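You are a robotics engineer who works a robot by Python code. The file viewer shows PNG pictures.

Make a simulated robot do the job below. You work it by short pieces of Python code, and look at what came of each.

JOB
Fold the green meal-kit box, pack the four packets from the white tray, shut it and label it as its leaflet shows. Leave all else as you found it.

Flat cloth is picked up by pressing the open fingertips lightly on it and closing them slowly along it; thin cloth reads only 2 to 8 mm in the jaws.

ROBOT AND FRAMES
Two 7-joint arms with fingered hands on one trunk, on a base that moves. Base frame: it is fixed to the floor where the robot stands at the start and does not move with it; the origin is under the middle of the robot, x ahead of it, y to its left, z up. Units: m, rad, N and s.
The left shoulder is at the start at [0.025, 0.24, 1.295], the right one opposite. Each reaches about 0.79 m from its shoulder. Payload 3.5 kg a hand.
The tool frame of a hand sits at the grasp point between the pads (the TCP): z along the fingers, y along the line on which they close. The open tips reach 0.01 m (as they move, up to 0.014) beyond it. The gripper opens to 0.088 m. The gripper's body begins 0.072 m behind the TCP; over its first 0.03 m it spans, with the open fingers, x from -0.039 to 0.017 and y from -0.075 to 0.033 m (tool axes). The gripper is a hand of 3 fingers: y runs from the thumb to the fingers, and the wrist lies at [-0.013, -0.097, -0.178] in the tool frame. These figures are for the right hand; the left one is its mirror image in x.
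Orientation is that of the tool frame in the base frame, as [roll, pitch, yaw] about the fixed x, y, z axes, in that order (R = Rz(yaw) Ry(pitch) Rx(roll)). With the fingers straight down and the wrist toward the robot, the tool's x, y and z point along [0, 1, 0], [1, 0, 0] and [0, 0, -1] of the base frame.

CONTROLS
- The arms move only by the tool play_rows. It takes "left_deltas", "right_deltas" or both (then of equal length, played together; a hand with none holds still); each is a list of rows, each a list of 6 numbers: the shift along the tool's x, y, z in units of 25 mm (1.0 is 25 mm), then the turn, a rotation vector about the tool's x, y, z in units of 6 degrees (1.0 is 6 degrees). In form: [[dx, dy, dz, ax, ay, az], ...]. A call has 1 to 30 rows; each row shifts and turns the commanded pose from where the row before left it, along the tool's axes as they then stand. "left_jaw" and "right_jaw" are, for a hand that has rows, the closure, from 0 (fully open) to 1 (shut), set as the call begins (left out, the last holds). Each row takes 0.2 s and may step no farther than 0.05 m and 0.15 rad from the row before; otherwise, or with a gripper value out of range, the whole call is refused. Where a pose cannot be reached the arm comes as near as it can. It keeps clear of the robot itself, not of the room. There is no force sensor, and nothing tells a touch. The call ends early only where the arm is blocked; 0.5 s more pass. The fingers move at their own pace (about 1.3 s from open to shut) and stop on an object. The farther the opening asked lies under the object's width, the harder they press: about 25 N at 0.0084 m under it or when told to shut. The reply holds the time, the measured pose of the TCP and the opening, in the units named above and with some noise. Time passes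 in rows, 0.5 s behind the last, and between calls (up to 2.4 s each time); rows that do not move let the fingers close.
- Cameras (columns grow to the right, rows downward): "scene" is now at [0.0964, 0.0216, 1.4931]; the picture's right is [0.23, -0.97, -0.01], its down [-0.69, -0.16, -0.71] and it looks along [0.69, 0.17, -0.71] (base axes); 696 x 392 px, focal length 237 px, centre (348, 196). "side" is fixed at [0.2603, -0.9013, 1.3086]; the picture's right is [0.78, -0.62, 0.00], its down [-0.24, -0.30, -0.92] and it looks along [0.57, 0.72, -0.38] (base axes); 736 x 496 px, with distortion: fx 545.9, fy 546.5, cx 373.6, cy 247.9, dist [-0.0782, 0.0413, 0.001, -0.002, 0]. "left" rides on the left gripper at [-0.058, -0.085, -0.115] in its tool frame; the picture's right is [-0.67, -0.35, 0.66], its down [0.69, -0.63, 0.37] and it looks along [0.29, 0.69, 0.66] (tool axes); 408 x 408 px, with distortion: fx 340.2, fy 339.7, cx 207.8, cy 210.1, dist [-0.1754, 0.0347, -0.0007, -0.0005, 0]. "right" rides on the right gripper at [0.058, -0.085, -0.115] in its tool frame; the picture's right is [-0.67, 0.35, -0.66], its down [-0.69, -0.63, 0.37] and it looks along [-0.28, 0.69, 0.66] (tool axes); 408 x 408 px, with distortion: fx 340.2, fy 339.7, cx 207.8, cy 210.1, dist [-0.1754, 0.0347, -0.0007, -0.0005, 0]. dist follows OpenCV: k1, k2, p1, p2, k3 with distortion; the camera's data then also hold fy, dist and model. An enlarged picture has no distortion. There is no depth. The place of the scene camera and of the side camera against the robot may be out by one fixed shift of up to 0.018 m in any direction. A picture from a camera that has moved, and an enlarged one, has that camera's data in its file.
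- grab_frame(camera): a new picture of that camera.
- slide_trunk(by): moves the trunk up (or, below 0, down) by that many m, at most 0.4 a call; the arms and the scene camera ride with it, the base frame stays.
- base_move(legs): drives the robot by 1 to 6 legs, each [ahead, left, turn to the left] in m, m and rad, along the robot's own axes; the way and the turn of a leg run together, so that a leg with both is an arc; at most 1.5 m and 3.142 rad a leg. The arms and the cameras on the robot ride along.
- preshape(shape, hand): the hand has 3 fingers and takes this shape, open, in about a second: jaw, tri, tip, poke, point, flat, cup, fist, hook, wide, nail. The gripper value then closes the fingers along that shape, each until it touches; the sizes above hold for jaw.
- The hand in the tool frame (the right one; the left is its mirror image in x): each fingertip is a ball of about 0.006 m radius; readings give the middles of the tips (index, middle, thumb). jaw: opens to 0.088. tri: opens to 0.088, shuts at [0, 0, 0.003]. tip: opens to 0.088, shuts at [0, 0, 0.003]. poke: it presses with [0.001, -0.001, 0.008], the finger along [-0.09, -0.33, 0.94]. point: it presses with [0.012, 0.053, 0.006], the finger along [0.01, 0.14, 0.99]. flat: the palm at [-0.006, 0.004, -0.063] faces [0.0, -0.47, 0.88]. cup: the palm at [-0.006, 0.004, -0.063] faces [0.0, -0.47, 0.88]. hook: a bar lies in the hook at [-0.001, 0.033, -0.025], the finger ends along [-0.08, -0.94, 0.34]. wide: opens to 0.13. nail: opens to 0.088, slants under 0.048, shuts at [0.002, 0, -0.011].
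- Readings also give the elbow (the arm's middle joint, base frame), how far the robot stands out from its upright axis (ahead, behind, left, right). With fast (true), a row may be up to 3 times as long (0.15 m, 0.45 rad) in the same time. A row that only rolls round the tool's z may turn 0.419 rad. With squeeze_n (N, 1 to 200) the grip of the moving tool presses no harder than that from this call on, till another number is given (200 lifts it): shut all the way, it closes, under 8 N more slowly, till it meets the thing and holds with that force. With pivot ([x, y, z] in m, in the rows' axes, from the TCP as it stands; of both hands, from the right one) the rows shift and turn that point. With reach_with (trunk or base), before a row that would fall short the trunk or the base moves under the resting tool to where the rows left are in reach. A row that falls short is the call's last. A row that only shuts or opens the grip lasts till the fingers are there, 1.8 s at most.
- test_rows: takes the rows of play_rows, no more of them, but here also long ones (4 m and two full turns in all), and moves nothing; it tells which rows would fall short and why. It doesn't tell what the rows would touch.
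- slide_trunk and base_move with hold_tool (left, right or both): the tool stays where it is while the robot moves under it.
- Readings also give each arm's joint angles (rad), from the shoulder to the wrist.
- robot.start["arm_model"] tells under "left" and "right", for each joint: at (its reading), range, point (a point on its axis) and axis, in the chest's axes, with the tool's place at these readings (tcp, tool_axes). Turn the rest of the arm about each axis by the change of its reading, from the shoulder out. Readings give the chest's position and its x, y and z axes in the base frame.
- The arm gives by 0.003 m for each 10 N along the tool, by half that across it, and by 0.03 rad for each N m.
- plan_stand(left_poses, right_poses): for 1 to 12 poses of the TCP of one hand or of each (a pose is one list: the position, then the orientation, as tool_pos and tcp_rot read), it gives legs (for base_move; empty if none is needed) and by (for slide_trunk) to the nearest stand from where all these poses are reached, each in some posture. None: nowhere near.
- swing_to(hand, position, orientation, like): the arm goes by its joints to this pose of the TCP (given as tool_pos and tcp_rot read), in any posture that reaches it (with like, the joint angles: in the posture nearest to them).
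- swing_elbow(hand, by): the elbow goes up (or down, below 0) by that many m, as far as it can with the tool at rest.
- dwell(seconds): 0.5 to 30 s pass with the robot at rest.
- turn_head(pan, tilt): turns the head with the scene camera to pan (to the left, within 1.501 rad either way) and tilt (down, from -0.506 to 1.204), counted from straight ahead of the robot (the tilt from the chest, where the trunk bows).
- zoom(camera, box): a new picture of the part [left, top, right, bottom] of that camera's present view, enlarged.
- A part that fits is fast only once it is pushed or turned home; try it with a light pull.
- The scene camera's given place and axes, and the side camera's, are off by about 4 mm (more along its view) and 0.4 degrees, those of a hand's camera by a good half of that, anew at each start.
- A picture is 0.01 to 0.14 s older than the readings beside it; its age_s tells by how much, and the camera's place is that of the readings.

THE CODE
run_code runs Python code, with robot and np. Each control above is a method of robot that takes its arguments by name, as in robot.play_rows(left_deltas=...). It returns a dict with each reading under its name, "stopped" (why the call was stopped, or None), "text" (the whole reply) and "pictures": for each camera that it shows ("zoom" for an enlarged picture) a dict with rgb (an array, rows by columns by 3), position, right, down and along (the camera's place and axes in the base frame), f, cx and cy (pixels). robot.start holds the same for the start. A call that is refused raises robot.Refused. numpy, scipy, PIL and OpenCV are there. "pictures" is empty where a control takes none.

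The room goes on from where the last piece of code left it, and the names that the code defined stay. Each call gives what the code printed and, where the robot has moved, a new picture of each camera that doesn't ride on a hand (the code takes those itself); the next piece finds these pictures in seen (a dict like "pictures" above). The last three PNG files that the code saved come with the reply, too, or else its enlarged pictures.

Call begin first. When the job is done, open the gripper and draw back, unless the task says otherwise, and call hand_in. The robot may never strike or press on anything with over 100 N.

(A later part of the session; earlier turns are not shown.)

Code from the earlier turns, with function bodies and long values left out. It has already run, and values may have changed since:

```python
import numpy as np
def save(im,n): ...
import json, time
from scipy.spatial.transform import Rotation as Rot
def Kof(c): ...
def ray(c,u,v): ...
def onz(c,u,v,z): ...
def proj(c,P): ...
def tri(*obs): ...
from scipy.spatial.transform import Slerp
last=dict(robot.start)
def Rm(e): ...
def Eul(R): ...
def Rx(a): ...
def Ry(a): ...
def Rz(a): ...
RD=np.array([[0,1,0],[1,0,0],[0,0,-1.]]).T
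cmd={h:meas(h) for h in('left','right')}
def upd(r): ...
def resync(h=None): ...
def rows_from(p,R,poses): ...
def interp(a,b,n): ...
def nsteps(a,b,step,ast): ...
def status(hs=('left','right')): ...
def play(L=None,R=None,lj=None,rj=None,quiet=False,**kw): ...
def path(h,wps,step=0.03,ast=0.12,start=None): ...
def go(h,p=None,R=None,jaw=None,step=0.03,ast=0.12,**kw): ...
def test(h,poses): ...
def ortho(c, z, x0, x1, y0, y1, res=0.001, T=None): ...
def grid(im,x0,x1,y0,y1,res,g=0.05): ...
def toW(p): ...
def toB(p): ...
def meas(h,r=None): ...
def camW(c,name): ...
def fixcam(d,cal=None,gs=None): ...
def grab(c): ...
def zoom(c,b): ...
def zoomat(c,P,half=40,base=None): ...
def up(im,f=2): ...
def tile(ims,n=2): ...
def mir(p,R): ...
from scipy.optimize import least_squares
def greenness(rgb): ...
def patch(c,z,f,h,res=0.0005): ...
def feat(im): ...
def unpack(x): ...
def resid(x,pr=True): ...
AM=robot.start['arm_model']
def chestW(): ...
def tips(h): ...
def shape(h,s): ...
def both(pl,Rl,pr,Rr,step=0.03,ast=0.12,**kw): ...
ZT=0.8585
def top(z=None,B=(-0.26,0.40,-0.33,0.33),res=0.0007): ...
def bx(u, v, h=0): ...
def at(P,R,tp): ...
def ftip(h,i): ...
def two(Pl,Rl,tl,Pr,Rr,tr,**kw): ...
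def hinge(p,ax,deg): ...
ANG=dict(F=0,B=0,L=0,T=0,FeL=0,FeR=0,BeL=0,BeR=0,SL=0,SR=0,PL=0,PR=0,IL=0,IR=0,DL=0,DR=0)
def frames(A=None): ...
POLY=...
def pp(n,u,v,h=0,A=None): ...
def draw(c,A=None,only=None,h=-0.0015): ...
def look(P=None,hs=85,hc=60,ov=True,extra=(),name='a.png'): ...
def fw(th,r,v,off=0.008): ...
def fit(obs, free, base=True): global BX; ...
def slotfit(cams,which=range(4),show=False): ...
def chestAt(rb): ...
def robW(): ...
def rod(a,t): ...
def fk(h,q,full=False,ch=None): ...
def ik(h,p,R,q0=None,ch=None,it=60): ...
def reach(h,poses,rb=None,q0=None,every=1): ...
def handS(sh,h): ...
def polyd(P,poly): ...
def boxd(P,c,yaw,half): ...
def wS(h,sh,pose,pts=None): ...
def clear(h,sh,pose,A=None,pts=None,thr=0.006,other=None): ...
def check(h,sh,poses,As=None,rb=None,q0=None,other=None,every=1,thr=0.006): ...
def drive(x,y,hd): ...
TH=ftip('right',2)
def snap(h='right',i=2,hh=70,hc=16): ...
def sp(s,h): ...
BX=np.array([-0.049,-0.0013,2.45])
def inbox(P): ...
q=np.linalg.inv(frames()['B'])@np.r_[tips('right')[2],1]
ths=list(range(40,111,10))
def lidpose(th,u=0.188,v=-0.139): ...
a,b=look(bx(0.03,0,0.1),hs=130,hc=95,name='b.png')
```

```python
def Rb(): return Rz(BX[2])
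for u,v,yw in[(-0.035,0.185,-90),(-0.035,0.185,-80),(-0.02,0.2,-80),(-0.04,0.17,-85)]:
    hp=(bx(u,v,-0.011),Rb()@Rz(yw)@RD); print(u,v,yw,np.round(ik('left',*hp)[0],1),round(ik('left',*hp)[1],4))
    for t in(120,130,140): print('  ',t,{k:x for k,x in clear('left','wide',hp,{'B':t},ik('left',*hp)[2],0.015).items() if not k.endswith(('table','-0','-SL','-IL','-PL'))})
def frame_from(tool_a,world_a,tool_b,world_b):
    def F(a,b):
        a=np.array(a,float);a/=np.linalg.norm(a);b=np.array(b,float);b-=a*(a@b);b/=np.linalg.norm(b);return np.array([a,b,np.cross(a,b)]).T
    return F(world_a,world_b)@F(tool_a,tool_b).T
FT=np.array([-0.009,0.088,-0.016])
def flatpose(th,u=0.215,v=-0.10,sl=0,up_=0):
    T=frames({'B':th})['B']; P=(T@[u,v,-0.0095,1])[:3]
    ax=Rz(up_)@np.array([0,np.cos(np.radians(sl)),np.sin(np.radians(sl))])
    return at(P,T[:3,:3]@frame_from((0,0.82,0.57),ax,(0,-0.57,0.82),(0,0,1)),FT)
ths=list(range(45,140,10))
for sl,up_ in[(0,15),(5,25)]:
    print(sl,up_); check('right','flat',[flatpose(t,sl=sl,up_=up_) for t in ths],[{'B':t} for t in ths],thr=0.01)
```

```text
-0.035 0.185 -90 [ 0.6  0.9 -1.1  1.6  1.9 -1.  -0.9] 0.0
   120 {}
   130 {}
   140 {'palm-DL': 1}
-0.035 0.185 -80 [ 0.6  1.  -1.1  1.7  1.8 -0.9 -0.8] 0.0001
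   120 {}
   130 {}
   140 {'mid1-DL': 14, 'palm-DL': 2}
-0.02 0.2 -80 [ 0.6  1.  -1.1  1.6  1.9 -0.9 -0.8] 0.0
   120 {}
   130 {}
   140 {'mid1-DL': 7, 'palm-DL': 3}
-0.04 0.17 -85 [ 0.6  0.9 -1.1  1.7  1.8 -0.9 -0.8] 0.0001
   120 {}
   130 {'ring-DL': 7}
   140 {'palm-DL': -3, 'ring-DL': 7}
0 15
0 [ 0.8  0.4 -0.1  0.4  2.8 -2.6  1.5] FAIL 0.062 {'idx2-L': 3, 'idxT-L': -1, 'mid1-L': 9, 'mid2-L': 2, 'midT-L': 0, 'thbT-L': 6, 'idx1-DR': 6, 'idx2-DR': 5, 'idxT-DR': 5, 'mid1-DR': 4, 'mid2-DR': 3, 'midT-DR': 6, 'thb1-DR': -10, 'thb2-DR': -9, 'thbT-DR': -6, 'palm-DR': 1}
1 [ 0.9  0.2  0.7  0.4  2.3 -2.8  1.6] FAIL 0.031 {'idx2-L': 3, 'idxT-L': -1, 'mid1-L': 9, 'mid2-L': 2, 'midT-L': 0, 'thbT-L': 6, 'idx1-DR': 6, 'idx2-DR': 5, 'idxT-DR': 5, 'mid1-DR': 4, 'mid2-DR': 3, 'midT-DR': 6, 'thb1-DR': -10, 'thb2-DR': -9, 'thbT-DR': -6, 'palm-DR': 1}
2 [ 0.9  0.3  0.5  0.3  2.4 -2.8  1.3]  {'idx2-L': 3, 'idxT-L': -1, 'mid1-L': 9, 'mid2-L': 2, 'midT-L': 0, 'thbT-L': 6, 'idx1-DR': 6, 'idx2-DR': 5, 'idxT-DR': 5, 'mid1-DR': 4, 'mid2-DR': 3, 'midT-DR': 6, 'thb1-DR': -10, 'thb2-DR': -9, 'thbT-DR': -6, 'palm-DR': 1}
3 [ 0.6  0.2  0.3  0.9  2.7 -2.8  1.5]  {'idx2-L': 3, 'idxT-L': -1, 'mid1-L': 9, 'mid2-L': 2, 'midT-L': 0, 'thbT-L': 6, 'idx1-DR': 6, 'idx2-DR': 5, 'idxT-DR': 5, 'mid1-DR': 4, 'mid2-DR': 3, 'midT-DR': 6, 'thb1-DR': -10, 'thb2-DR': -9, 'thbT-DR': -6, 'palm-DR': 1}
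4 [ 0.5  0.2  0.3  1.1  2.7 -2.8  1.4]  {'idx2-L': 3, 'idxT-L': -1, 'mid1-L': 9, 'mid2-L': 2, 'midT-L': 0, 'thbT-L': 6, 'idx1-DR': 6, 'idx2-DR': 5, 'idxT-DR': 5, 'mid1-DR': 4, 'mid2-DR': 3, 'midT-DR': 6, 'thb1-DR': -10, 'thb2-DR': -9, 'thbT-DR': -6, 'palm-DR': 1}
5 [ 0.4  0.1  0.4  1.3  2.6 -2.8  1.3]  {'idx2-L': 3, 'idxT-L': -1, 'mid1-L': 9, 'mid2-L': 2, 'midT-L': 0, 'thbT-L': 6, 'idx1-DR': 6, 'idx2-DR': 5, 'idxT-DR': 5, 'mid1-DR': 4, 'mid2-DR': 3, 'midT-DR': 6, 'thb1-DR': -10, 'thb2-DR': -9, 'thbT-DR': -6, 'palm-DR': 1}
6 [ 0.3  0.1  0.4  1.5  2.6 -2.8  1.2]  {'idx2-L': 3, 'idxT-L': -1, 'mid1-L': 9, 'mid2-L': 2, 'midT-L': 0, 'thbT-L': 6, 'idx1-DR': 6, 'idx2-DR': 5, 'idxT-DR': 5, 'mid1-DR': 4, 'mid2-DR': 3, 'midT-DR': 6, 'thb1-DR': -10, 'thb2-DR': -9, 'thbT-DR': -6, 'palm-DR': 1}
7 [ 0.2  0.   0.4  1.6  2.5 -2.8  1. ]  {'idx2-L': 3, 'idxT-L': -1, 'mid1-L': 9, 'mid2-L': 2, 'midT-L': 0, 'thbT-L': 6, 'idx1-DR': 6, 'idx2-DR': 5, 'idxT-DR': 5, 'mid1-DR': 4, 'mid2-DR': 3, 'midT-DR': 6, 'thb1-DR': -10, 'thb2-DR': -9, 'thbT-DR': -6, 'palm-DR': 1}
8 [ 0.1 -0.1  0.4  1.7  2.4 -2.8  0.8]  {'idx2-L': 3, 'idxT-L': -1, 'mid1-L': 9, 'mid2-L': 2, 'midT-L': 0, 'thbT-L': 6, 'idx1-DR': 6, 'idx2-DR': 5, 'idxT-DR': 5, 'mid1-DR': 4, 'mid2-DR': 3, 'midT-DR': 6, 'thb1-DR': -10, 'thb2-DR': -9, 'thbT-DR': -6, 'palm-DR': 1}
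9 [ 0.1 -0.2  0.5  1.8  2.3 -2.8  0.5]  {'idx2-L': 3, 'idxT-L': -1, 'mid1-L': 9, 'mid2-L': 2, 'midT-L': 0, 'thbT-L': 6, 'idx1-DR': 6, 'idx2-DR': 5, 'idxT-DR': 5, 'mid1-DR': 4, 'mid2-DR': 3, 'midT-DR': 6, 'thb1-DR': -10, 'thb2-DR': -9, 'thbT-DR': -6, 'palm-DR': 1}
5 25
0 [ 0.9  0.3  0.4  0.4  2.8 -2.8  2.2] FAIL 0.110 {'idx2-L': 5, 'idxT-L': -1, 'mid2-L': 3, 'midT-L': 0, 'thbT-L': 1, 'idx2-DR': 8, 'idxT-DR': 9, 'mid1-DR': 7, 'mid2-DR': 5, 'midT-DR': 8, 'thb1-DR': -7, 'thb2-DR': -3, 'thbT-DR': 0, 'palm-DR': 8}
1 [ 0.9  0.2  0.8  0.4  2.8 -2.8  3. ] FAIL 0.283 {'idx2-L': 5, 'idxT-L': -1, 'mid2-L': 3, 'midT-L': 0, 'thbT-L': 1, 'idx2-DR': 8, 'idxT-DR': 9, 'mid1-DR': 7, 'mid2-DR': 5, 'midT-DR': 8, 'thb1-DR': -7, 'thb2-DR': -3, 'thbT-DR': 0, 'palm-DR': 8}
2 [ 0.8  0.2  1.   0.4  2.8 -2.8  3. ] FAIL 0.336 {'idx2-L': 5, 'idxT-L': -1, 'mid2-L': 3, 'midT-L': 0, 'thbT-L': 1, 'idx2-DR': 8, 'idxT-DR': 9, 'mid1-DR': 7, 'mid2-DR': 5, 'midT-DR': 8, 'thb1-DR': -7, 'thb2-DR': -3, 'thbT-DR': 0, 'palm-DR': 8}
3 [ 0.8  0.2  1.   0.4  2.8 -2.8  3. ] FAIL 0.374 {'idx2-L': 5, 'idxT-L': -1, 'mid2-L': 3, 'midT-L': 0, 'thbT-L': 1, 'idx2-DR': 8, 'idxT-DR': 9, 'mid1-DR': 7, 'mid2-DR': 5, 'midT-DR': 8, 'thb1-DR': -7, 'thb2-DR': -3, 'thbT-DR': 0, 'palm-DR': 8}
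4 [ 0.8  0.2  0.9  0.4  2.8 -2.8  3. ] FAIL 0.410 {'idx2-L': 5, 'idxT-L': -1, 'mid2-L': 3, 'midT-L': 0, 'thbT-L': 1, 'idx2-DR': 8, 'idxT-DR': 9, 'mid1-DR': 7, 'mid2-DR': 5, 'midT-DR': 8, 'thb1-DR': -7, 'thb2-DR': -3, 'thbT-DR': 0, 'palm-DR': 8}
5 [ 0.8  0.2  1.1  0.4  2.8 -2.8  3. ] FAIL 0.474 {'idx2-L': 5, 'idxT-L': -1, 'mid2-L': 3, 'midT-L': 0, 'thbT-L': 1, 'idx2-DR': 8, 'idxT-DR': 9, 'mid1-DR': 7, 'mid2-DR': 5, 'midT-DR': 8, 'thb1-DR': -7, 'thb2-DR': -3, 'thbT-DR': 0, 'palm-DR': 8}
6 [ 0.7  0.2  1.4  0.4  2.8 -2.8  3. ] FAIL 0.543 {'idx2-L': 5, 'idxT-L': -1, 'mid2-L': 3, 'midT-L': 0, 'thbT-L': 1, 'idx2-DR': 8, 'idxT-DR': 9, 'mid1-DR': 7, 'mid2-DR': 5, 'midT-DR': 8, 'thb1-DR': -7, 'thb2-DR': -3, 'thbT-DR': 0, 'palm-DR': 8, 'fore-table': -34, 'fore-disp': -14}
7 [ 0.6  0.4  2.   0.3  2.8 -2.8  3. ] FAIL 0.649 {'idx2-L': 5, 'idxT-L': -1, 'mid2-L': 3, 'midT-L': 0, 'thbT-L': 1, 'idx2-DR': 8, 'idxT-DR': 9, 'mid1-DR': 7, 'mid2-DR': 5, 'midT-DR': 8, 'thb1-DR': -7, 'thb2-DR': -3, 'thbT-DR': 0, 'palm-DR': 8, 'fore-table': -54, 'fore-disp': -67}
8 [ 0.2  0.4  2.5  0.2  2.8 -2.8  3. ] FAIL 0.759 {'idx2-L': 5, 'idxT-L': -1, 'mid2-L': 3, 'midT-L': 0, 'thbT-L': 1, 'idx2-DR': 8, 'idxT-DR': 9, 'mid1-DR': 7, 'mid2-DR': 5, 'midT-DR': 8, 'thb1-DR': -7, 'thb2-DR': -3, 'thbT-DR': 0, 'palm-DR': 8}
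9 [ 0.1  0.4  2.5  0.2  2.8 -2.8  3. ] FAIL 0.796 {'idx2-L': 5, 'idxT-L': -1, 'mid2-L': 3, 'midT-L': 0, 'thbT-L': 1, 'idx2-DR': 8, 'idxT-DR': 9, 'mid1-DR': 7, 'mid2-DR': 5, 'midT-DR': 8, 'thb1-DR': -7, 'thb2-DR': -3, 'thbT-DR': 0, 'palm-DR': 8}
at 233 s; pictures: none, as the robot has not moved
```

```python
_HC={}
def handS_(sh,h):
    if (sh,h) not in _HC: _HC[(sh,h)]=handS(sh,h)
    return _HC[(sh,h)]
def dists(P,r,T,skip=()):
    D={n:polyd((P-T[n][:3,3])@T[n][:3,:3],pl)-r for n,pl in POLY.items() if n not in skip}
    D['table']=boxd(P,np.array([0.2,0.1,ZT-0.015]),0,np.array([0.381,0.8,0.015]))-r
    D['disp']=boxd(P,np.array([-0.037,-0.44,0.895]),-22,np.array([0.065,0.06,0.037]))-r-0.015
    return D
def opt(h,sh,tp,Pt,A,q0,Rpref=None,wR=0.01,touch=('idxT','midT'),margin=0.005,other=None,rb=None,skip=(),wq=0.003,axis=None):
    S,N=handS_(sh,h); N=N+['fore']*8; T=frames(A); ch=chestAt(rb) if rb is not None else chestW(); rg=np.array(AM[h]['range']); q0=np.array(q0,float)
    mg=np.array([-0.002 if n in touch else (0.0015 if n[:3] in[t[:3] for t in touch] else margin) for n in N]); mg[-8:]=0.015
    if other is not None: Q,rq,_=wS(*other)
    cb=(rb if rb is not None else robW())[:2]; sg=1 if h=='left' else -1
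    def f(q):
        p,R,pts,_=fk(h,q,True,ch); P=np.vstack([S[:,:3]@R.T+p,np.linspace(pts[3],pts[5],8)]); r=np.r_[S[:,3],np.linspace(0.058,0.045,8)]
        d=np.min(list(dists(P,r,T,skip).values()),0)
        if other is not None: d=np.minimum(d,(np.linalg.norm(P[:,None]-Q,axis=-1)-rq).min(1)-r-0.015)
        d=np.minimum(d,np.where(P[:,2]-r<1.0,np.linalg.norm(P[:,:2]-cb,axis=1)-0.175-r,1))
        o=[3*(p+R@tp-Pt),np.minimum(d-mg,0),wq*(q-q0),0.05*np.maximum(0,q-(rg[:,1]-0.2)),0.05*np.maximum(0,rg[:,0]+0.2-q),[0.03*max(0,0.6-q[3]),0.03*max(0,q[5]+0.5),0.004*(q[1]-0.45),0.002*(q[2]+0.4)]]
        if Rpref is not None: o.append(wR*Rot.from_matrix(R@Rpref.T).as_rotvec())
        if axis is not None:
            for a_,b_,w_ in axis: o.append(w_*(R@np.array(a_)-np.array(b_)))
        return np.concatenate(o)
    s=least_squares(f,q0,diff_step=None,max_nfev=40,x_scale=0.3); q=s.x; p,R,pts,_=fk(h,q,True,ch)
    return q,at(Pt,R,tp),pts,np.linalg.norm(p+R@tp-Pt)
def brief(d,drop=()): return ' '.join('%s:%d'%(k,v) for k,v in d.items() if not any(x in k for x in drop))
MT=np.array([-0.009,0.05,0.003]); IT=np.array([0.005,0.049,0.002])
t0=time.time(); q=None; plan=[]
R0=Rb()@frame_from((0,0,1),(0.25,0.9,-0.35),(0,1,0),(1,0,0))
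for th in range(95,141,9):
    Pt=pp('B',0.20,-0.125,-0.0095,{'B':th})
    if q is None: q=ik('right',*at(Pt,R0,IT))[0]
    q,ps,pts,e=opt('right','jaw0',IT,Pt,{'B':th},q); plan.append((th,q,ps)); print(th,np.round(q,1),round(e,4),np.round(ps[1][:,1],2),np.round(ps[1][:,2],2),brief(clear('right','jaw0',ps,{'B':th},pts)))
q=plan[0][1]
for th in range(86,40,-9):
    Pt=pp('B',0.20,-0.125,-0.0095,{'B':th})
    q,ps,pts,e=opt('right','jaw0',IT,Pt,{'B':th},q); plan.insert(0,(th,q,ps)); print(th,np.round(q,1),round(e,4),np.round(ps[1][:,1],2),np.round(ps[1][:,2],2),brief(clear('right','jaw0',ps,{'B':th},pts)))
print(time.time()-t0)
```

```text
95 [-0.2  0.3 -0.3  1.6  2.7 -0.6 -1. ] 0.0004 [ 0.89 -0.09  0.44] [ 0.17  0.97 -0.15] idxT-L:1 wrist-FeR:4 idx1-DR:0 idx2-DR:-7 idxT-DR:-7 mid1-DR:-1 mid2-DR:0 midT-DR:6
104 [-0.2  0.3 -0.3  1.6  2.7 -0.6 -1.1] 0.0006 [ 0.85 -0.04  0.53] [ 0.18  0.96 -0.22] idxT-L:1 wrist-FeR:4 idx1-DR:-1 idx2-DR:-8 idxT-DR:-6 mid1-DR:-3 mid2-DR:0 midT-DR:5
113 [-0.2  0.4 -0.3  1.8  2.5 -0.5 -0.8] 0.0006 [ 0.95 -0.02  0.3 ] [ 0.08  0.98 -0.18] idxT-L:1 midT-L:2 ring-FeR:2 idx1-DR:-6 idx2-DR:-8 idxT-DR:-5 mid1-DR:-2 mid2-DR:-1 midT-DR:-1
122 [-0.   0.7 -0.4  1.8  2.2 -0.8 -0.6] 0.0 [0.65 0.59 0.48] [-0.16  0.72 -0.67] idxT-L:1 idx2-DR:2 idxT-DR:0 midT-DR:5 palm-DR:5
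131 [-0.1  0.7 -0.3  1.8  2.1 -0.9 -0.6] 0.0 [0.57 0.66 0.49] [-0.13  0.66 -0.74] idxT-L:1 idx2-DR:4 idxT-DR:0 midT-DR:4
140 [-0.1  0.6 -0.3  1.8  2.  -1.  -0.6] 0.0 [0.5  0.72 0.48] [-0.1   0.6  -0.79] idxT-L:1 idx2-DR:5 idxT-DR:0 midT-DR:3
86 [-0.1  0.2 -0.1  1.6  2.4 -0.7 -0.9] 0.0016 [ 0.89 -0.11  0.45] [ 0.2   0.97 -0.16] idxT-L:1 idx1-DR:2 idx2-DR:-7 idxT-DR:-7 mid1-DR:-1 mid2-DR:0
77 [-0.1  0.2 -0.2  1.5  2.5 -0.6 -0.9] 0.0015 [ 0.9  -0.13  0.42] [ 0.21  0.96 -0.16] idxT-L:1 idx1-DR:2 idx2-DR:-8 idxT-DR:-8 mid1-DR:0 mid2-DR:0
68 [-0.1  0.1 -0.1  1.6  2.  -0.5 -1.5] 0.0002 [0.56 0.22 0.8 ] [ 0.58  0.59 -0.57] idx2-L:2 idxT-L:-1 thbT-BeR:6 idx2-DR:-5 idxT-DR:-6 mid1-DR:2 mid2-DR:-6 midT-DR:1
59 [ 0.   0.3 -0.2  1.7  1.5 -0.5 -2. ] 0.0003 [-0.04  0.95  0.3 ] [ 0.89  0.17 -0.42] idx2-L:0 idxT-L:-2 mid2-L:-3 midT-L:-3 idx2-DR:-4 idxT-DR:-6 mid2-DR:-4 midT-DR:-7
50 [ 0.1  0.4 -0.2  1.7  1.4 -0.5 -2. ] 0.0007 [-0.12  0.99  0.09] [ 0.93  0.15 -0.35] idx2-L:0 idxT-L:-2 mid2-L:-1 midT-L:-6 idx2-DR:-5 idxT-DR:-6 mid2-DR:-1 midT-DR:-6
41 [ 0.2  0.4 -0.3  1.6  1.4 -0.6 -1.8] 0.0007 [-0.1   0.99  0.14] [ 0.86  0.15 -0.48] idx2-L:0 idxT-L:-2 mid2-L:-1 midT-L:-6 idx2-DR:-5 idxT-DR:-6 mid2-DR:0 midT-DR:-6
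8.282577753067017
at 233 s; pictures: none, as the robot has not moved
```

```python
def polys(P,poly,sgn,depth=0.04):
    # signed: panel is a slab grown by depth on side sgn (+1 = inner/top face)
    poly=np.array(poly); a=poly; b=np.roll(poly,-1,0); d=b-a
    t=np.clip(((P[:,None,:2]-a)*d).sum(-1)/(d*d).sum(-1),0,1); e=np.linalg.norm(P[:,None,:2]-a-t[...,None]*d,axis=-1).min(1)
    x,y=P[:,0:1],P[:,1:2]
    ins=((((a[:,1]>y)!=(b[:,1]>y))&(x<d[:,0]*(y-a[:,1])/(d[:,1]+1e-12)+a[:,0])).sum(1)%2)==1
    e=np.where(ins,-e,e); z=sgn*(P[:,2]+0.0015); dz=np.maximum(-z-0.0015,z-depth)
    return np.where((e>0)&(dz>0),np.hypot(e,dz),np.maximum(e,dz))
def opt(h,sh,tp,Pt,A,q0,Rpref=None,wR=0.01,touch=('idxT','midT'),margin=0.005,other=None,rb=None,skip=(),wq=0.003,axis=None,side=()):
    S,N=handS_(sh,h); N=N+['fore']*8; T=frames(A); ch=chestAt(rb) if rb is not None else chestW(); rg=np.array(AM[h]['range']); q0=np.array(q0,float)
    mg=np.array([-0.001 if n in touch else (0.0015 if n[:3] in[t[:3] for t in touch] else margin) for n in N]); mg[-8:]=0.015
    if other is not None: Q,rq,_=wS(*other)
    cb=(rb if rb is not None else robW())[:2]
    sd=[(n,sg,np.array([x[:3] in pre for x in N])) for n,sg,pre in side]
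    def f(q):
        p,R,pts,_=fk(h,q,True,ch); P=np.vstack([S[:,:3]@R.T+p,np.linspace(pts[3],pts[5],8)]); r=np.r_[S[:,3],np.linspace(0.058,0.045,8)]
        d=np.min(list(dists(P,r,T,skip).values()),0)
        for n,sg,m in sd: d[m]=np.minimum(d[m],polys((P[m]-T[n][:3,3])@T[n][:3,:3],POLY[n],sg)-r[m])
        if other is not None: d=np.minimum(d,(np.linalg.norm(P[:,None]-Q,axis=-1)-rq).min(1)-r-0.015)
        d=np.minimum(d,np.where(P[:,2]-r<1.0,np.linalg.norm(P[:,:2]-cb,axis=1)-0.175-r,1))
        o=[3*(p+R@tp-Pt),np.minimum(d-mg,0),wq*(q-q0),0.05*np.maximum(0,q-(rg[:,1]-0.2)),0.05*np.maximum(0,rg[:,0]+0.2-q),[0.03*max(0,0.6-q[3]),0.03*max(0,q[5]+0.5),0.004*(q[1]-0.45),0.002*(q[2]+0.4)]]
        if Rpref is not None: o.append(wR*Rot.from_matrix(R@Rpref.T).as_rotvec())
        if axis is not None:
            for a_,b_,w_ in axis: o.append(w_*(R@np.array(a_)-np.array(b_)))
        return np.concatenate(o)
    s=least_squares(f,q0,max_nfev=40,x_scale=0.3); q=s.x; p,R,pts,_=fk(h,q,True,ch)
    return q,at(Pt,R,tp),pts,np.linalg.norm(p+R@tp-Pt)
sd=[('L',1,('idx','mid')),('DR',1,('idx','mid'))]
plans={}
for sh,tp in[('jaw0',IT),('point',np.array([0.0115,0.052,0])),('flat',FT)]:
    print(sh); q=np.array([-0.1,0.6,-0.3,1.8,2,-1,-0.6]); pl=[]
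    for th in range(136,45,-10):
        Pt=pp('B',0.195,-0.13,-0.0095,{'B':th})
        q,ps,pts,e=opt('right',sh,tp,Pt,{'B':th},q,side=sd); pl.insert(0,(th,q,ps)); print(th,np.round(q,1),round(e,4),np.round(ps[1][:,1],2),np.round(ps[1][:,2],2),brief(clear('right',sh,ps,{'B':th},pts,0.002)))
    plans[sh]=pl
```

```text
jaw0
136 [-0.2  0.6 -0.2  1.9  1.8 -0.9 -0.5] 0.0 [0.65 0.6  0.48] [-0.04  0.65 -0.76] idxT-DR:0
126 [-0.1  0.5 -0.2  1.9  1.9 -0.9 -0.5] 0.0 [0.65 0.59 0.48] [-0.06  0.67 -0.74] idxT-DR:0
116 [-0.   0.6 -0.2  1.8  2.  -1.  -0.4] 0.0 [0.66 0.62 0.43] [-0.17  0.68 -0.71] idx2-DR:2 idxT-DR:0
106 [ 0.   0.6 -0.2  1.7  2.1 -1.1 -0.3] 0.0 [0.71 0.6  0.37] [-0.28  0.72 -0.63] idx2-DR:1 idxT-DR:0
96 [ 0.1  0.6 -0.2  1.6  2.1 -1.2 -0.1] 0.0 [0.73 0.62 0.29] [-0.37  0.71 -0.6 ] idx2-DR:1 idxT-DR:0
86 [ 0.2  0.6 -0.2  1.4  2.2 -1.3 -0. ] 0.0 [0.76 0.62 0.18] [-0.46  0.72 -0.51] idx2-DR:1 idxT-DR:0
76 [ 0.3  0.6 -0.2  1.3  2.3 -1.4  0.1] 0.0 [0.8  0.6  0.06] [-0.54  0.75 -0.38] idx2-DR:1 idxT-DR:0
66 [ 0.4  0.5 -0.2  1.1  2.4 -1.4  0.3] 0.0 [ 0.83  0.56 -0.08] [-0.56  0.8  -0.2 ] idx2-DR:1 idxT-DR:0
56 [ 0.4  0.5 -0.3  1.   2.5 -1.4  0.4] 0.0 [ 0.81  0.52 -0.26] [-0.55  0.83 -0.05] idx2-DR:1 idxT-DR:0
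46 [ 0.5  0.5 -0.3  0.9  2.5 -1.5  0.6] 0.0 [ 0.76  0.5  -0.41] [-0.52  0.85  0.07] idx2-DR:1 idxT-DR:0
point
136 [-0.3  0.5 -0.2  1.9  1.8 -0.7 -0.7] 0.0009 [0.66 0.51 0.55] [ 0.1   0.66 -0.74] idxT-DR:0 mid1-DR:-2 mid2-DR:-2 thbT-DR:-2 palm-DR:2
126 [-0.2  0.4 -0.3  1.6  2.6 -0.9 -0.1] 0.0037 [ 0.98  0.17 -0.12] [-0.15  0.97  0.18] idx1-DR:-5 idx2-DR:-7 idxT-DR:-2
116 [-0.2  0.3 -0.2  1.6  2.5 -0.8 -0.4] 0.0032 [0.98 0.06 0.18] [-0.05  1.   -0.03] ring-FeR:1 idx1-DR:-8 idx2-DR:-8 idxT-DR:-2
106 [-0.2  0.3 -0.2  1.6  2.6 -0.8 -0.5] 0.0027 [0.98 0.02 0.21] [-0.02  1.   -0.01] wrist-IR:2 idx1-DR:-7 idx2-DR:-8 idxT-DR:-3
96 [-0.1  0.4 -0.3  1.6  2.6 -0.7 -0.5] 0.0023 [ 0.99 -0.02  0.12] [0.01 1.   0.04] idx1-DR:-5 idx2-DR:-9 idxT-DR:-3
86 [-0.1  0.3 -0.2  1.5  2.6 -0.7 -0.1] 0.0021 [ 0.99  0.05 -0.15] [-0.01  0.96  0.26] idx1-DR:-1 idx2-DR:-7 idxT-DR:-3
76 [-0.1  0.1  0.1  1.5  2.2 -1.   0.4] 0.0013 [ 0.97  0.08 -0.23] [-0.    0.95  0.31] idx1-DR:0 idx2-DR:-5 idxT-DR:-2
66 [-0.  -0.   0.1  1.5  2.1 -1.1  0.7] 0.0009 [ 0.9   0.15 -0.41] [0.05 0.9  0.42] mid1-BeR:2 idx2-DR:-3 idxT-DR:-1
56 [-0.   0.1 -0.   1.5  2.1 -0.8  0.8] 0.0006 [ 0.81  0.16 -0.56] [0.15 0.87 0.47] idx1-BeR:2 mid1-BeR:1 idx2-DR:-3 idxT-DR:-1
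46 [ 0.   0.2 -0.1  1.5  1.9 -0.7  1.1] 0.0006 [ 0.71  0.15 -0.69] [0.23 0.88 0.42] idx1-BeR:2 mid1-BeR:1 idx2-DR:-3 idxT-DR:-1
flat
136 [-0.1  0.7 -0.2  1.7  2.1 -1.3 -0.6] 0.0014 [0.38 0.85 0.38] [-0.27  0.49 -0.83] idx1-DR:-2 idx2-DR:-4 idxT-DR:-8 mid2-DR:2 midT-DR:0
126 [ 0.1  0.7 -0.2  1.6  2.3 -1.5 -0.4] 0.0013 [0.4  0.84 0.35] [-0.45  0.52 -0.73] idx1-DR:-2 idx2-DR:-4 idxT-DR:-7 mid2-DR:1 midT-DR:0
116 [ 0.1  0.7 -0.3  1.5  2.4 -1.6 -0.2] 0.0013 [0.47 0.83 0.3 ] [-0.59  0.55 -0.6 ] idx1-DR:-2 idx2-DR:-4 idxT-DR:-7 mid1-DR:1 mid2-DR:1 midT-DR:0
106 [ 0.3  0.7 -0.4  1.3  2.6 -1.7 -0.2] 0.0013 [0.49 0.84 0.24] [-0.69  0.55 -0.47] idx1-DR:-2 idx2-DR:-4 idxT-DR:-7 mid1-DR:1 mid2-DR:1 midT-DR:0
96 [ 0.3  0.6 -0.3  1.2  2.7 -1.9  0.1] 0.0013 [0.53 0.84 0.15] [-0.77  0.55 -0.33] idx1-DR:-1 idx2-DR:-4 idxT-DR:-7 mid1-DR:1 mid2-DR:1 midT-DR:0
86 [ 0.4  0.5 -0.1  1.   2.7 -2.1  0.4] 0.0013 [0.55 0.83 0.05] [-0.81  0.55 -0.19] idx1-DR:-1 idx2-DR:-4 idxT-DR:-7 mid1-DR:1 mid2-DR:1 midT-DR:0
76 [ 0.5  0.4  0.1  0.8  2.7 -2.4  0.6] 0.0012 [ 0.56  0.83 -0.03] [-0.83  0.56 -0.03] idx1-DR:-1 idx2-DR:-3 idxT-DR:-7 mid1-DR:1 mid2-DR:1 midT-DR:0 thbT-DR:2
66 [ 0.6  0.3  0.2  0.6  2.7 -2.4  0.8] 0.0012 [ 0.57  0.81 -0.15] [-0.79  0.59  0.16] idx1-DR:-1 idx2-DR:-3 idxT-DR:-6 mid1-DR:1 mid2-DR:0 midT-DR:0 thbT-DR:1
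56 [ 0.6  0.3  0.1  0.5  2.7 -2.3  0.9] 0.0016 [ 0.56  0.76 -0.32] [-0.7   0.64  0.31] idx1-DR:-2 idx2-DR:-3 idxT-DR:-5 mid1-DR:-1 mid2-DR:-2 midT-DR:0 thbT-DR:1
46 [ 0.7  0.2  0.6  0.5  2.3 -2.4  1.2] 0.002 [ 0.53  0.72 -0.45] [-0.55  0.7   0.45] idx1-DR:-3 idx2-DR:-4 idxT-DR:-5 mid1-DR:-3 mid2-DR:-3 midT-DR:-1 thbT-DR:1
at 233 s; pictures: none, as the robot has not moved
```

```python
p,R=cmd['right']
go('right',p+[0.005,-0.025,-0.008],step=0.008); go('right',p+[0.005,-0.10,-0.008],step=0.015)
go('left',cmd['left'][0]+[0,0,0.03],step=0.015)
hold3=(bx(-0.032,0.18,-0.011),Rb()@Rz(-85)@RD)
go('left',hold3[0]+[0,0,0.035],hold3[1],step=0.02)
a,b=look(bx(0.05,0,0.08),hs=130,hc=95); slotfit([b],which=(1,3))
go('left',hold3[0]+[0,0,0.012],step=0.012); go('left',hold3[0],step=0.004)
ANG['B']=42; a,b=look(bx(0.05,0,0.08),hs=130,hc=95)
```

```text
right p [ 0.1318 -0.1167  0.9343] err mm [ 2.9 -1.4 -2.2] rot err deg [0.1 0.  0.1] w 0.0621 q [0.579, 0.382, -0.119, 0.766, 2.51, -1.658, -1.592]
right p [ 0.1306 -0.1904  0.9333] err mm [ 1.8 -0.2 -3.2] rot err deg [0.4 0.1 0.1] w 0.0621 q [0.574, 0.449, 0.038, 0.663, 2.555, -1.908, -1.52]
left p [-0.0557  0.0386  0.8821] err mm [-0.   0.2  1.6] rot err deg [ 0.   0.1 -0.1] w 0.1295 q [0.668, 0.635, -1.108, 1.784, 1.162, -0.988, 0.185]
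left p [-0.1036  0.1775  0.8873] err mm [-2.1 -2.4  1.8] rot err deg [-0.2 -0.2 -0. ] w 0.1295 q [0.623, 1.019, -1.077, 1.798, 1.855, -0.958, -0.735]
2 slots
BX [-0.0521  0.0049  6.7201] {} res mm [-0.2 -0.   0.2 -0. ]
left p [-0.1028  0.1786  0.8636] err mm [-1.3 -1.3  1.1] rot err deg [ 0.2  0.2 -0.1] w 0.1295 q [0.6, 0.97, -1.087, 1.724, 1.841, -0.948, -0.785]
left p [-0.1018  0.1794  0.8553] err mm [-0.3 -0.5  4.8] rot err deg [-0.5 -0.3  0.2] w 0.1298 q [0.585, 0.951, -1.079, 1.691, 1.854, -0.937, -0.831]
at 241 s; pictures: scene, side, a.png
```

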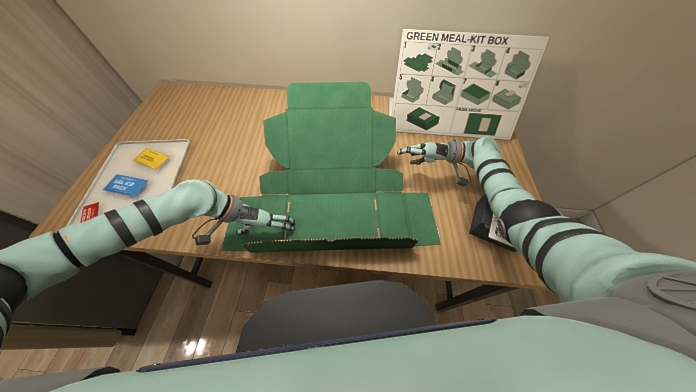

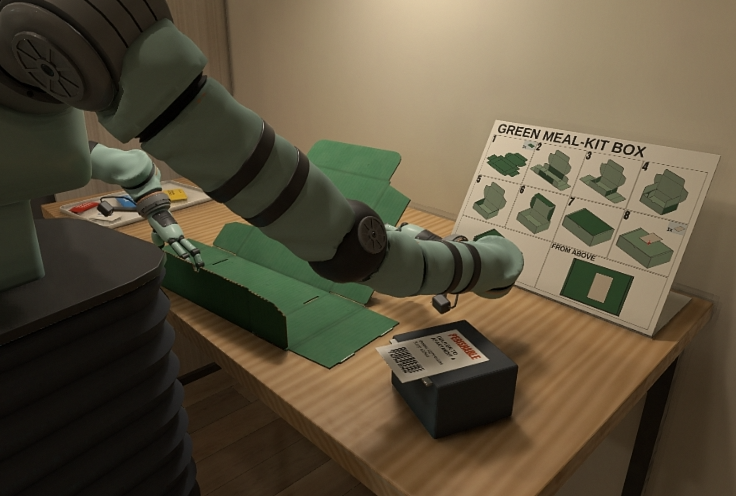

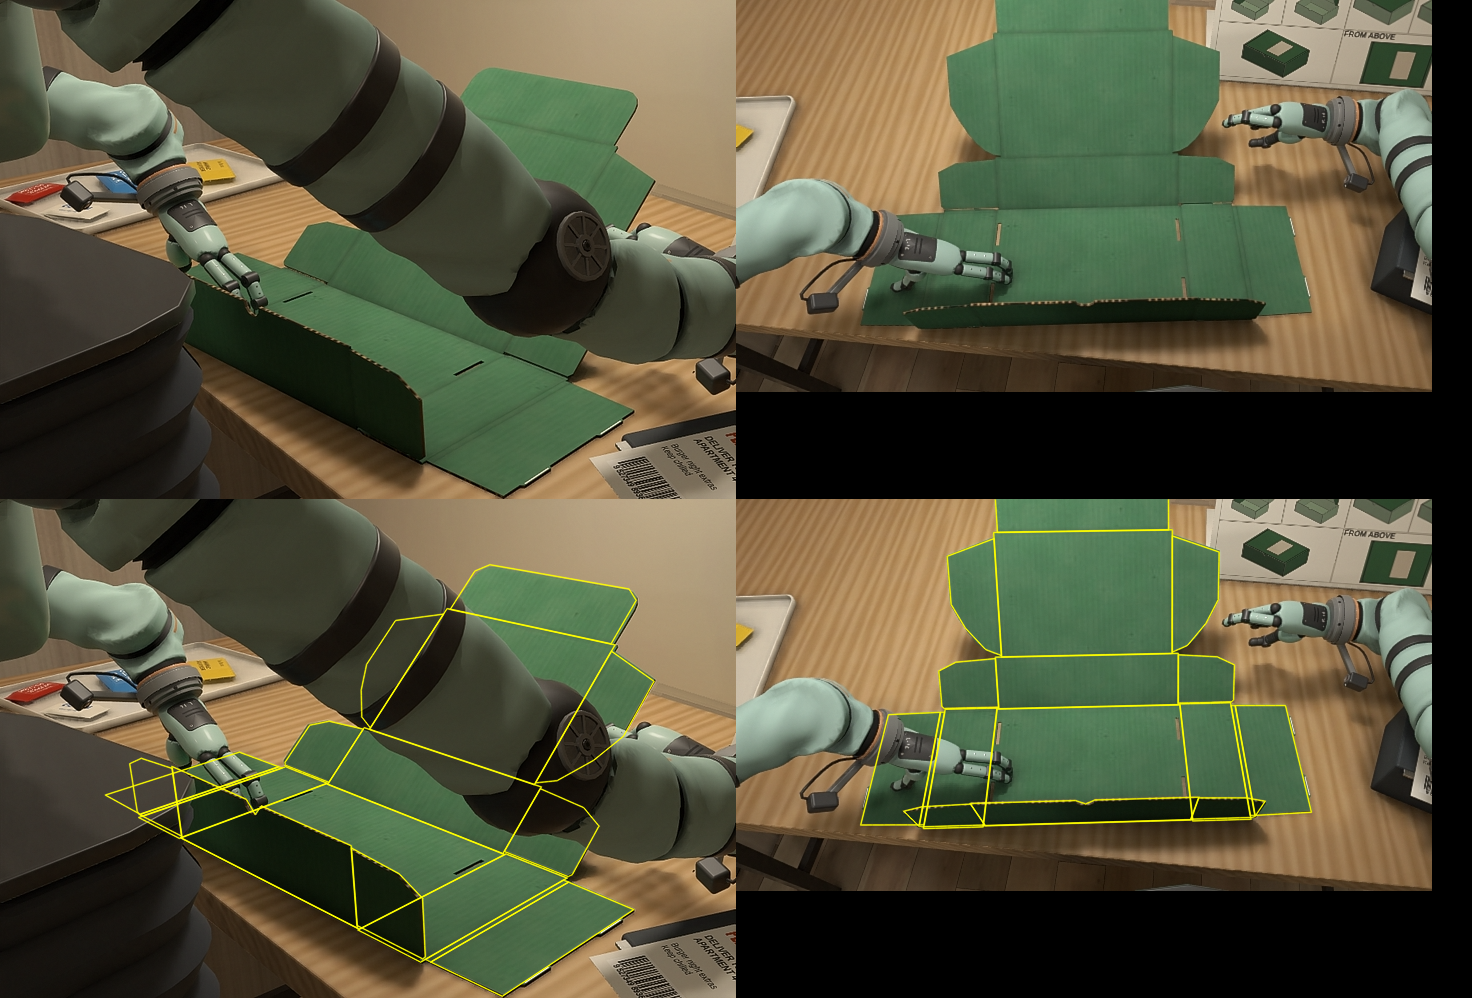

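```python
q=np.array([-0.1,0.6,-0.3,1.8,2,-1,-0.6]); pl=[]
for th in [142,136,126,116,106,96,86,76,66,56,46,40]:
    Pt=pp('B',0.195,-0.128,-0.0095,{'B':th})
    q,ps,pts,e=opt('right','jaw0',IT,Pt,{'B':th},q,side=sd,margin=0.007); pl.insert(0,(th,q,ps))
print(th,np.round(q,1),brief(clear('right','jaw0',ps,{'B':th},pts,0.012)))
def resamp(pl,ths):
    tt=[x[0] for x in pl]; S=Slerp(tt,Rot.from_matrix(np.array([x[2][1] for x in pl])))
    return lambda t:S([t]).as_matrix()[0]
Rf=resamp(pl,None)
def push(th,dv=0): return at(pp('B',0.195,-0.128+dv,-0.0095,{'B':th}),Rf(max(th,40)),IT)
pre=push(37,-0.10)
hi=(pre[0]+[-0.02,-0.0,0.09],pre[1])
P=path('right',[(cmd['right'][0]+[-0.02,-0.03,0.09],None),hi,pre],0.025,0.12)
P2=path('right',[push(37)],0.012,start=pre)
for i,ps in enumerate(P+P2):
    if i==0:q=None
    q,e,pts=ik('right',*ps,q); c=clear('right','jaw0',ps,None,pts,0.012)
    if c or e>0.002: print(i,np.round(q,1),round(e,3),brief(c))
print(len(P),test('right',(P+P2)[1::2]))
```

```text
40 [ 0.5  0.5 -0.3  0.8  2.6 -1.4  0.8] idxT-L:2 midT-L:5 idx1-DR:4 idx2-DR:1 idxT-DR:0 midT-DR:4
28 [ 0.7  0.6 -0.3  0.4  2.8 -1.8  0.7] 0.0 fore-disp:11
29 [ 0.6  0.6 -0.3  0.5  2.7 -1.8  0.7] 0.0 fore-disp:7
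30 [ 0.6  0.5 -0.3  0.5  2.7 -1.7  0.7] 0.0 fore-disp:6
31 [ 0.6  0.5 -0.3  0.6  2.7 -1.7  0.7] 0.0 fore-disp:6
32 [ 0.6  0.5 -0.3  0.6  2.7 -1.6  0.7] 0.0 fore-disp:8
33 [ 0.5  0.5 -0.3  0.7  2.6 -1.6  0.7] 0.0 idxT-DR:11
34 [ 0.5  0.5 -0.3  0.7  2.6 -1.6  0.7] 0.0 idxT-DR:9
35 [ 0.5  0.5 -0.3  0.7  2.6 -1.5  0.7] 0.0 idx2-DR:11 idxT-DR:9
36 [ 0.5  0.5 -0.3  0.8  2.6 -1.5  0.7] 0.0 idx2-DR:11 idxT-DR:9
37 [ 0.5  0.5 -0.3  0.8  2.6 -1.5  0.7] 0.0 idxT-L:11 idx2-DR:11 idxT-DR:9
29 every row is in reach
right fingertips at the last pose, as now bent (base frame): [[0.821, -0.17, 0.918], [0.811, -0.223, 0.928], [0.775, -0.21, 0.96]]
at 241 s; pictures: scene, side
```

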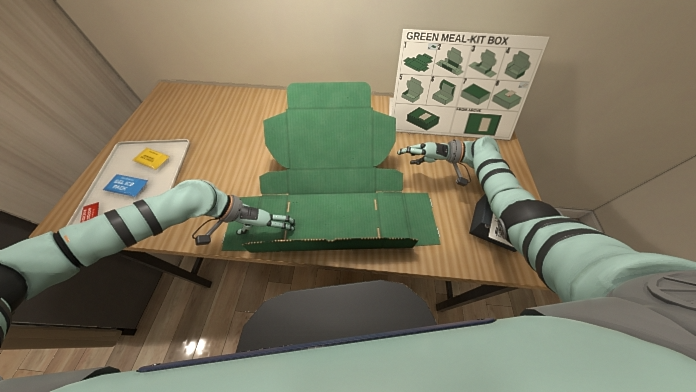

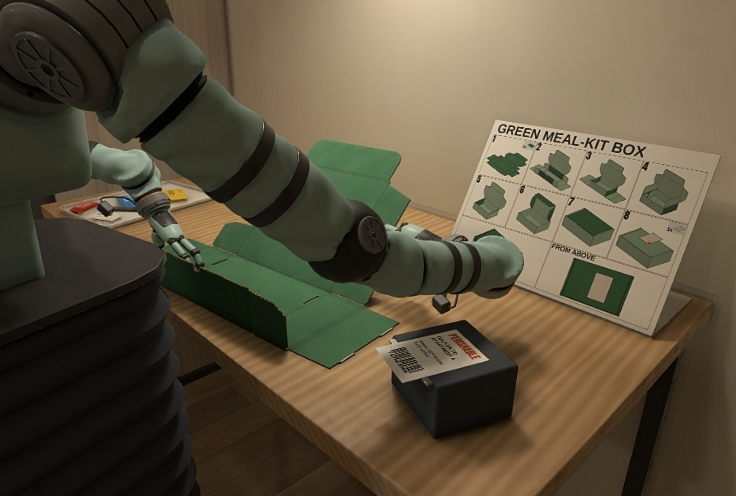

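```python
pre=push(38,-0.08); pre=(pre[0]+[0,0,0.018],pre[1])
hi=(pre[0]+[-0.01,-0.02,0.08],pre[1])
go('right',cmd['right'][0]+[-0.02,-0.03,0.09]); shape('right','jaw'); go('right',jaw=0,quiet=True)
P=path('right',[hi,pre],0.02,0.12)
mid=push(38,-0.05); mid=(mid[0]+[0,0,0.004],mid[1])
P2=path('right',[mid,push(39)],0.01,start=pre)
q=None
for i,ps in enumerate(P+P2):
    q,e,pts=ik('right',*ps,q); c=clear('right','jaw0',ps,None,pts,0.01)
    if c or e>0.002: print(i,np.round(q,1),round(e,3),brief(c))
play(R=P); print(toW(last['right_elbow']))
a,b=look(bx(0.1,-0.2,0.08),hs=110,hc=55,ov=False,extra=('right',))
```

```text
right p [ 0.1093 -0.2197  1.0236] err mm [ 0.4  0.5 -2.9] rot err deg [0.2 0.1 0.2] w 0.0621 q [0.394, 0.579, 0.068, 1.192, 2.604, -1.801, -1.211]
29 [ 0.5  0.5 -0.3  0.7  2.6 -1.6  0.7] 0.0 idxT-DR:8
30 [ 0.5  0.5 -0.3  0.7  2.6 -1.6  0.7] 0.0 idxT-DR:6
31 [ 0.5  0.5 -0.3  0.8  2.6 -1.5  0.7] 0.0 idx2-DR:8 idxT-DR:5 midT-DR:9
32 [ 0.5  0.5 -0.3  0.8  2.6 -1.5  0.7] 0.0 idx2-DR:6 idxT-DR:5 midT-DR:8
33 [ 0.5  0.5 -0.3  0.8  2.6 -1.5  0.7] 0.0 idx2-DR:7 idxT-DR:5 midT-DR:9
34 [ 0.5  0.5 -0.3  0.8  2.6 -1.5  0.7] 0.0 idx2-DR:7 idxT-DR:5 midT-DR:9
35 [ 0.5  0.5 -0.3  0.8  2.6 -1.4  0.7] 0.0 idxT-L:7 midT-L:10 idx2-DR:7 idxT-DR:6 midT-DR:9
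right p [ 0.1158 -0.2064  0.9585] err mm [ 3.4 -0.6 -3.4] rot err deg [0.3 0.1 0.1] w 0.081 q [0.534, 0.531, -0.122, 0.675, 2.562, -1.754, 0.848]
[-0.1444 -0.3941  1.0828]
at 251 s; pictures: scene, side, a.png
```

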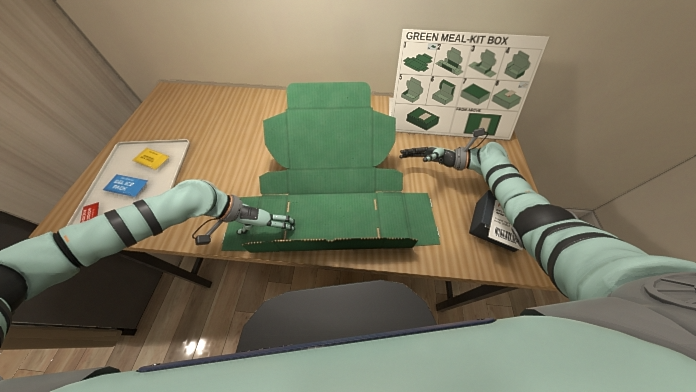

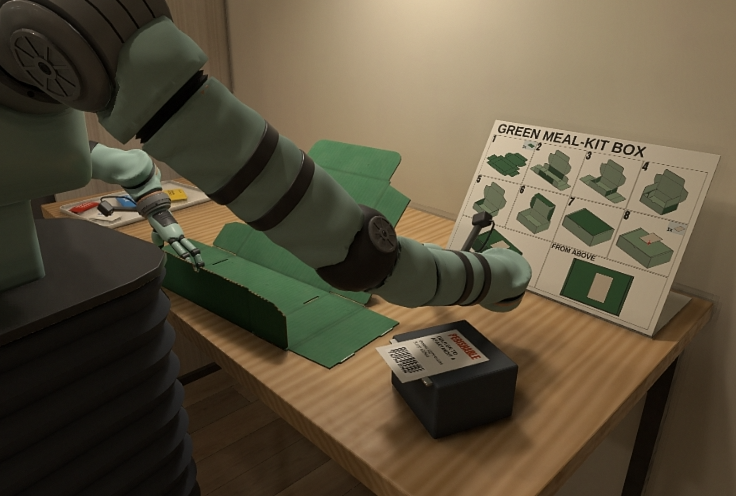

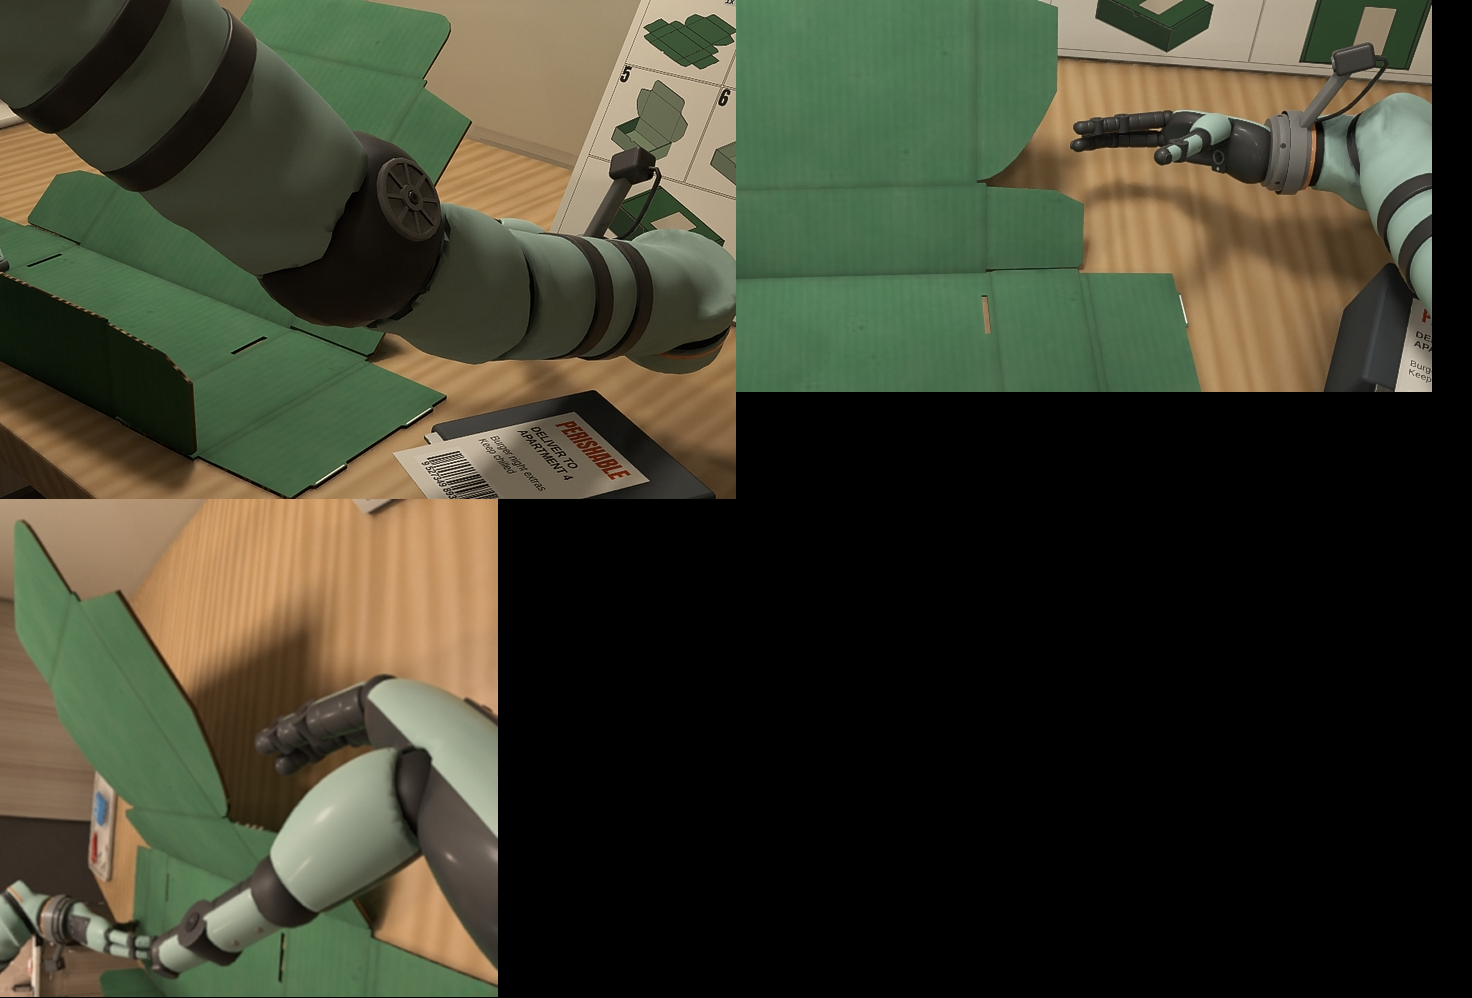

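```python
play(R=P2); print(last['right_fingertips'])
play(R=[push(t) for t in np.arange(42,111,3)]); print(toW(last['right_elbow']))
ANG['B']=110; a,b=look(bx(0.03,0,0.1),hs=130,hc=95,name='a.png')
```

```text
right p [ 0.1018 -0.1274  0.9452] err mm [-0.1 -1.  -0.3] rot err deg [0.1 0.1 0. ] w 0.081 q [0.487, 0.389, -0.112, 0.824, 2.365, -1.566, 0.838]
[[0.0053, 0.0483, 0.0017], [-0.009, 0.0498, 0.0026], [0.0003, -0.051, 0.0016]]
right p [-0.0044 -0.1501  0.9425] err mm [ 2.9 -2.3 -2.2] rot err deg [ 0.1  0.1 -0.2] w 0.0796 q [0.033, 0.297, 0.084, 1.632, 2.002, -1.503, -0.143]
[-0.2982 -0.3821  1.0085]
at 262 s; pictures: scene, side, a.png
```

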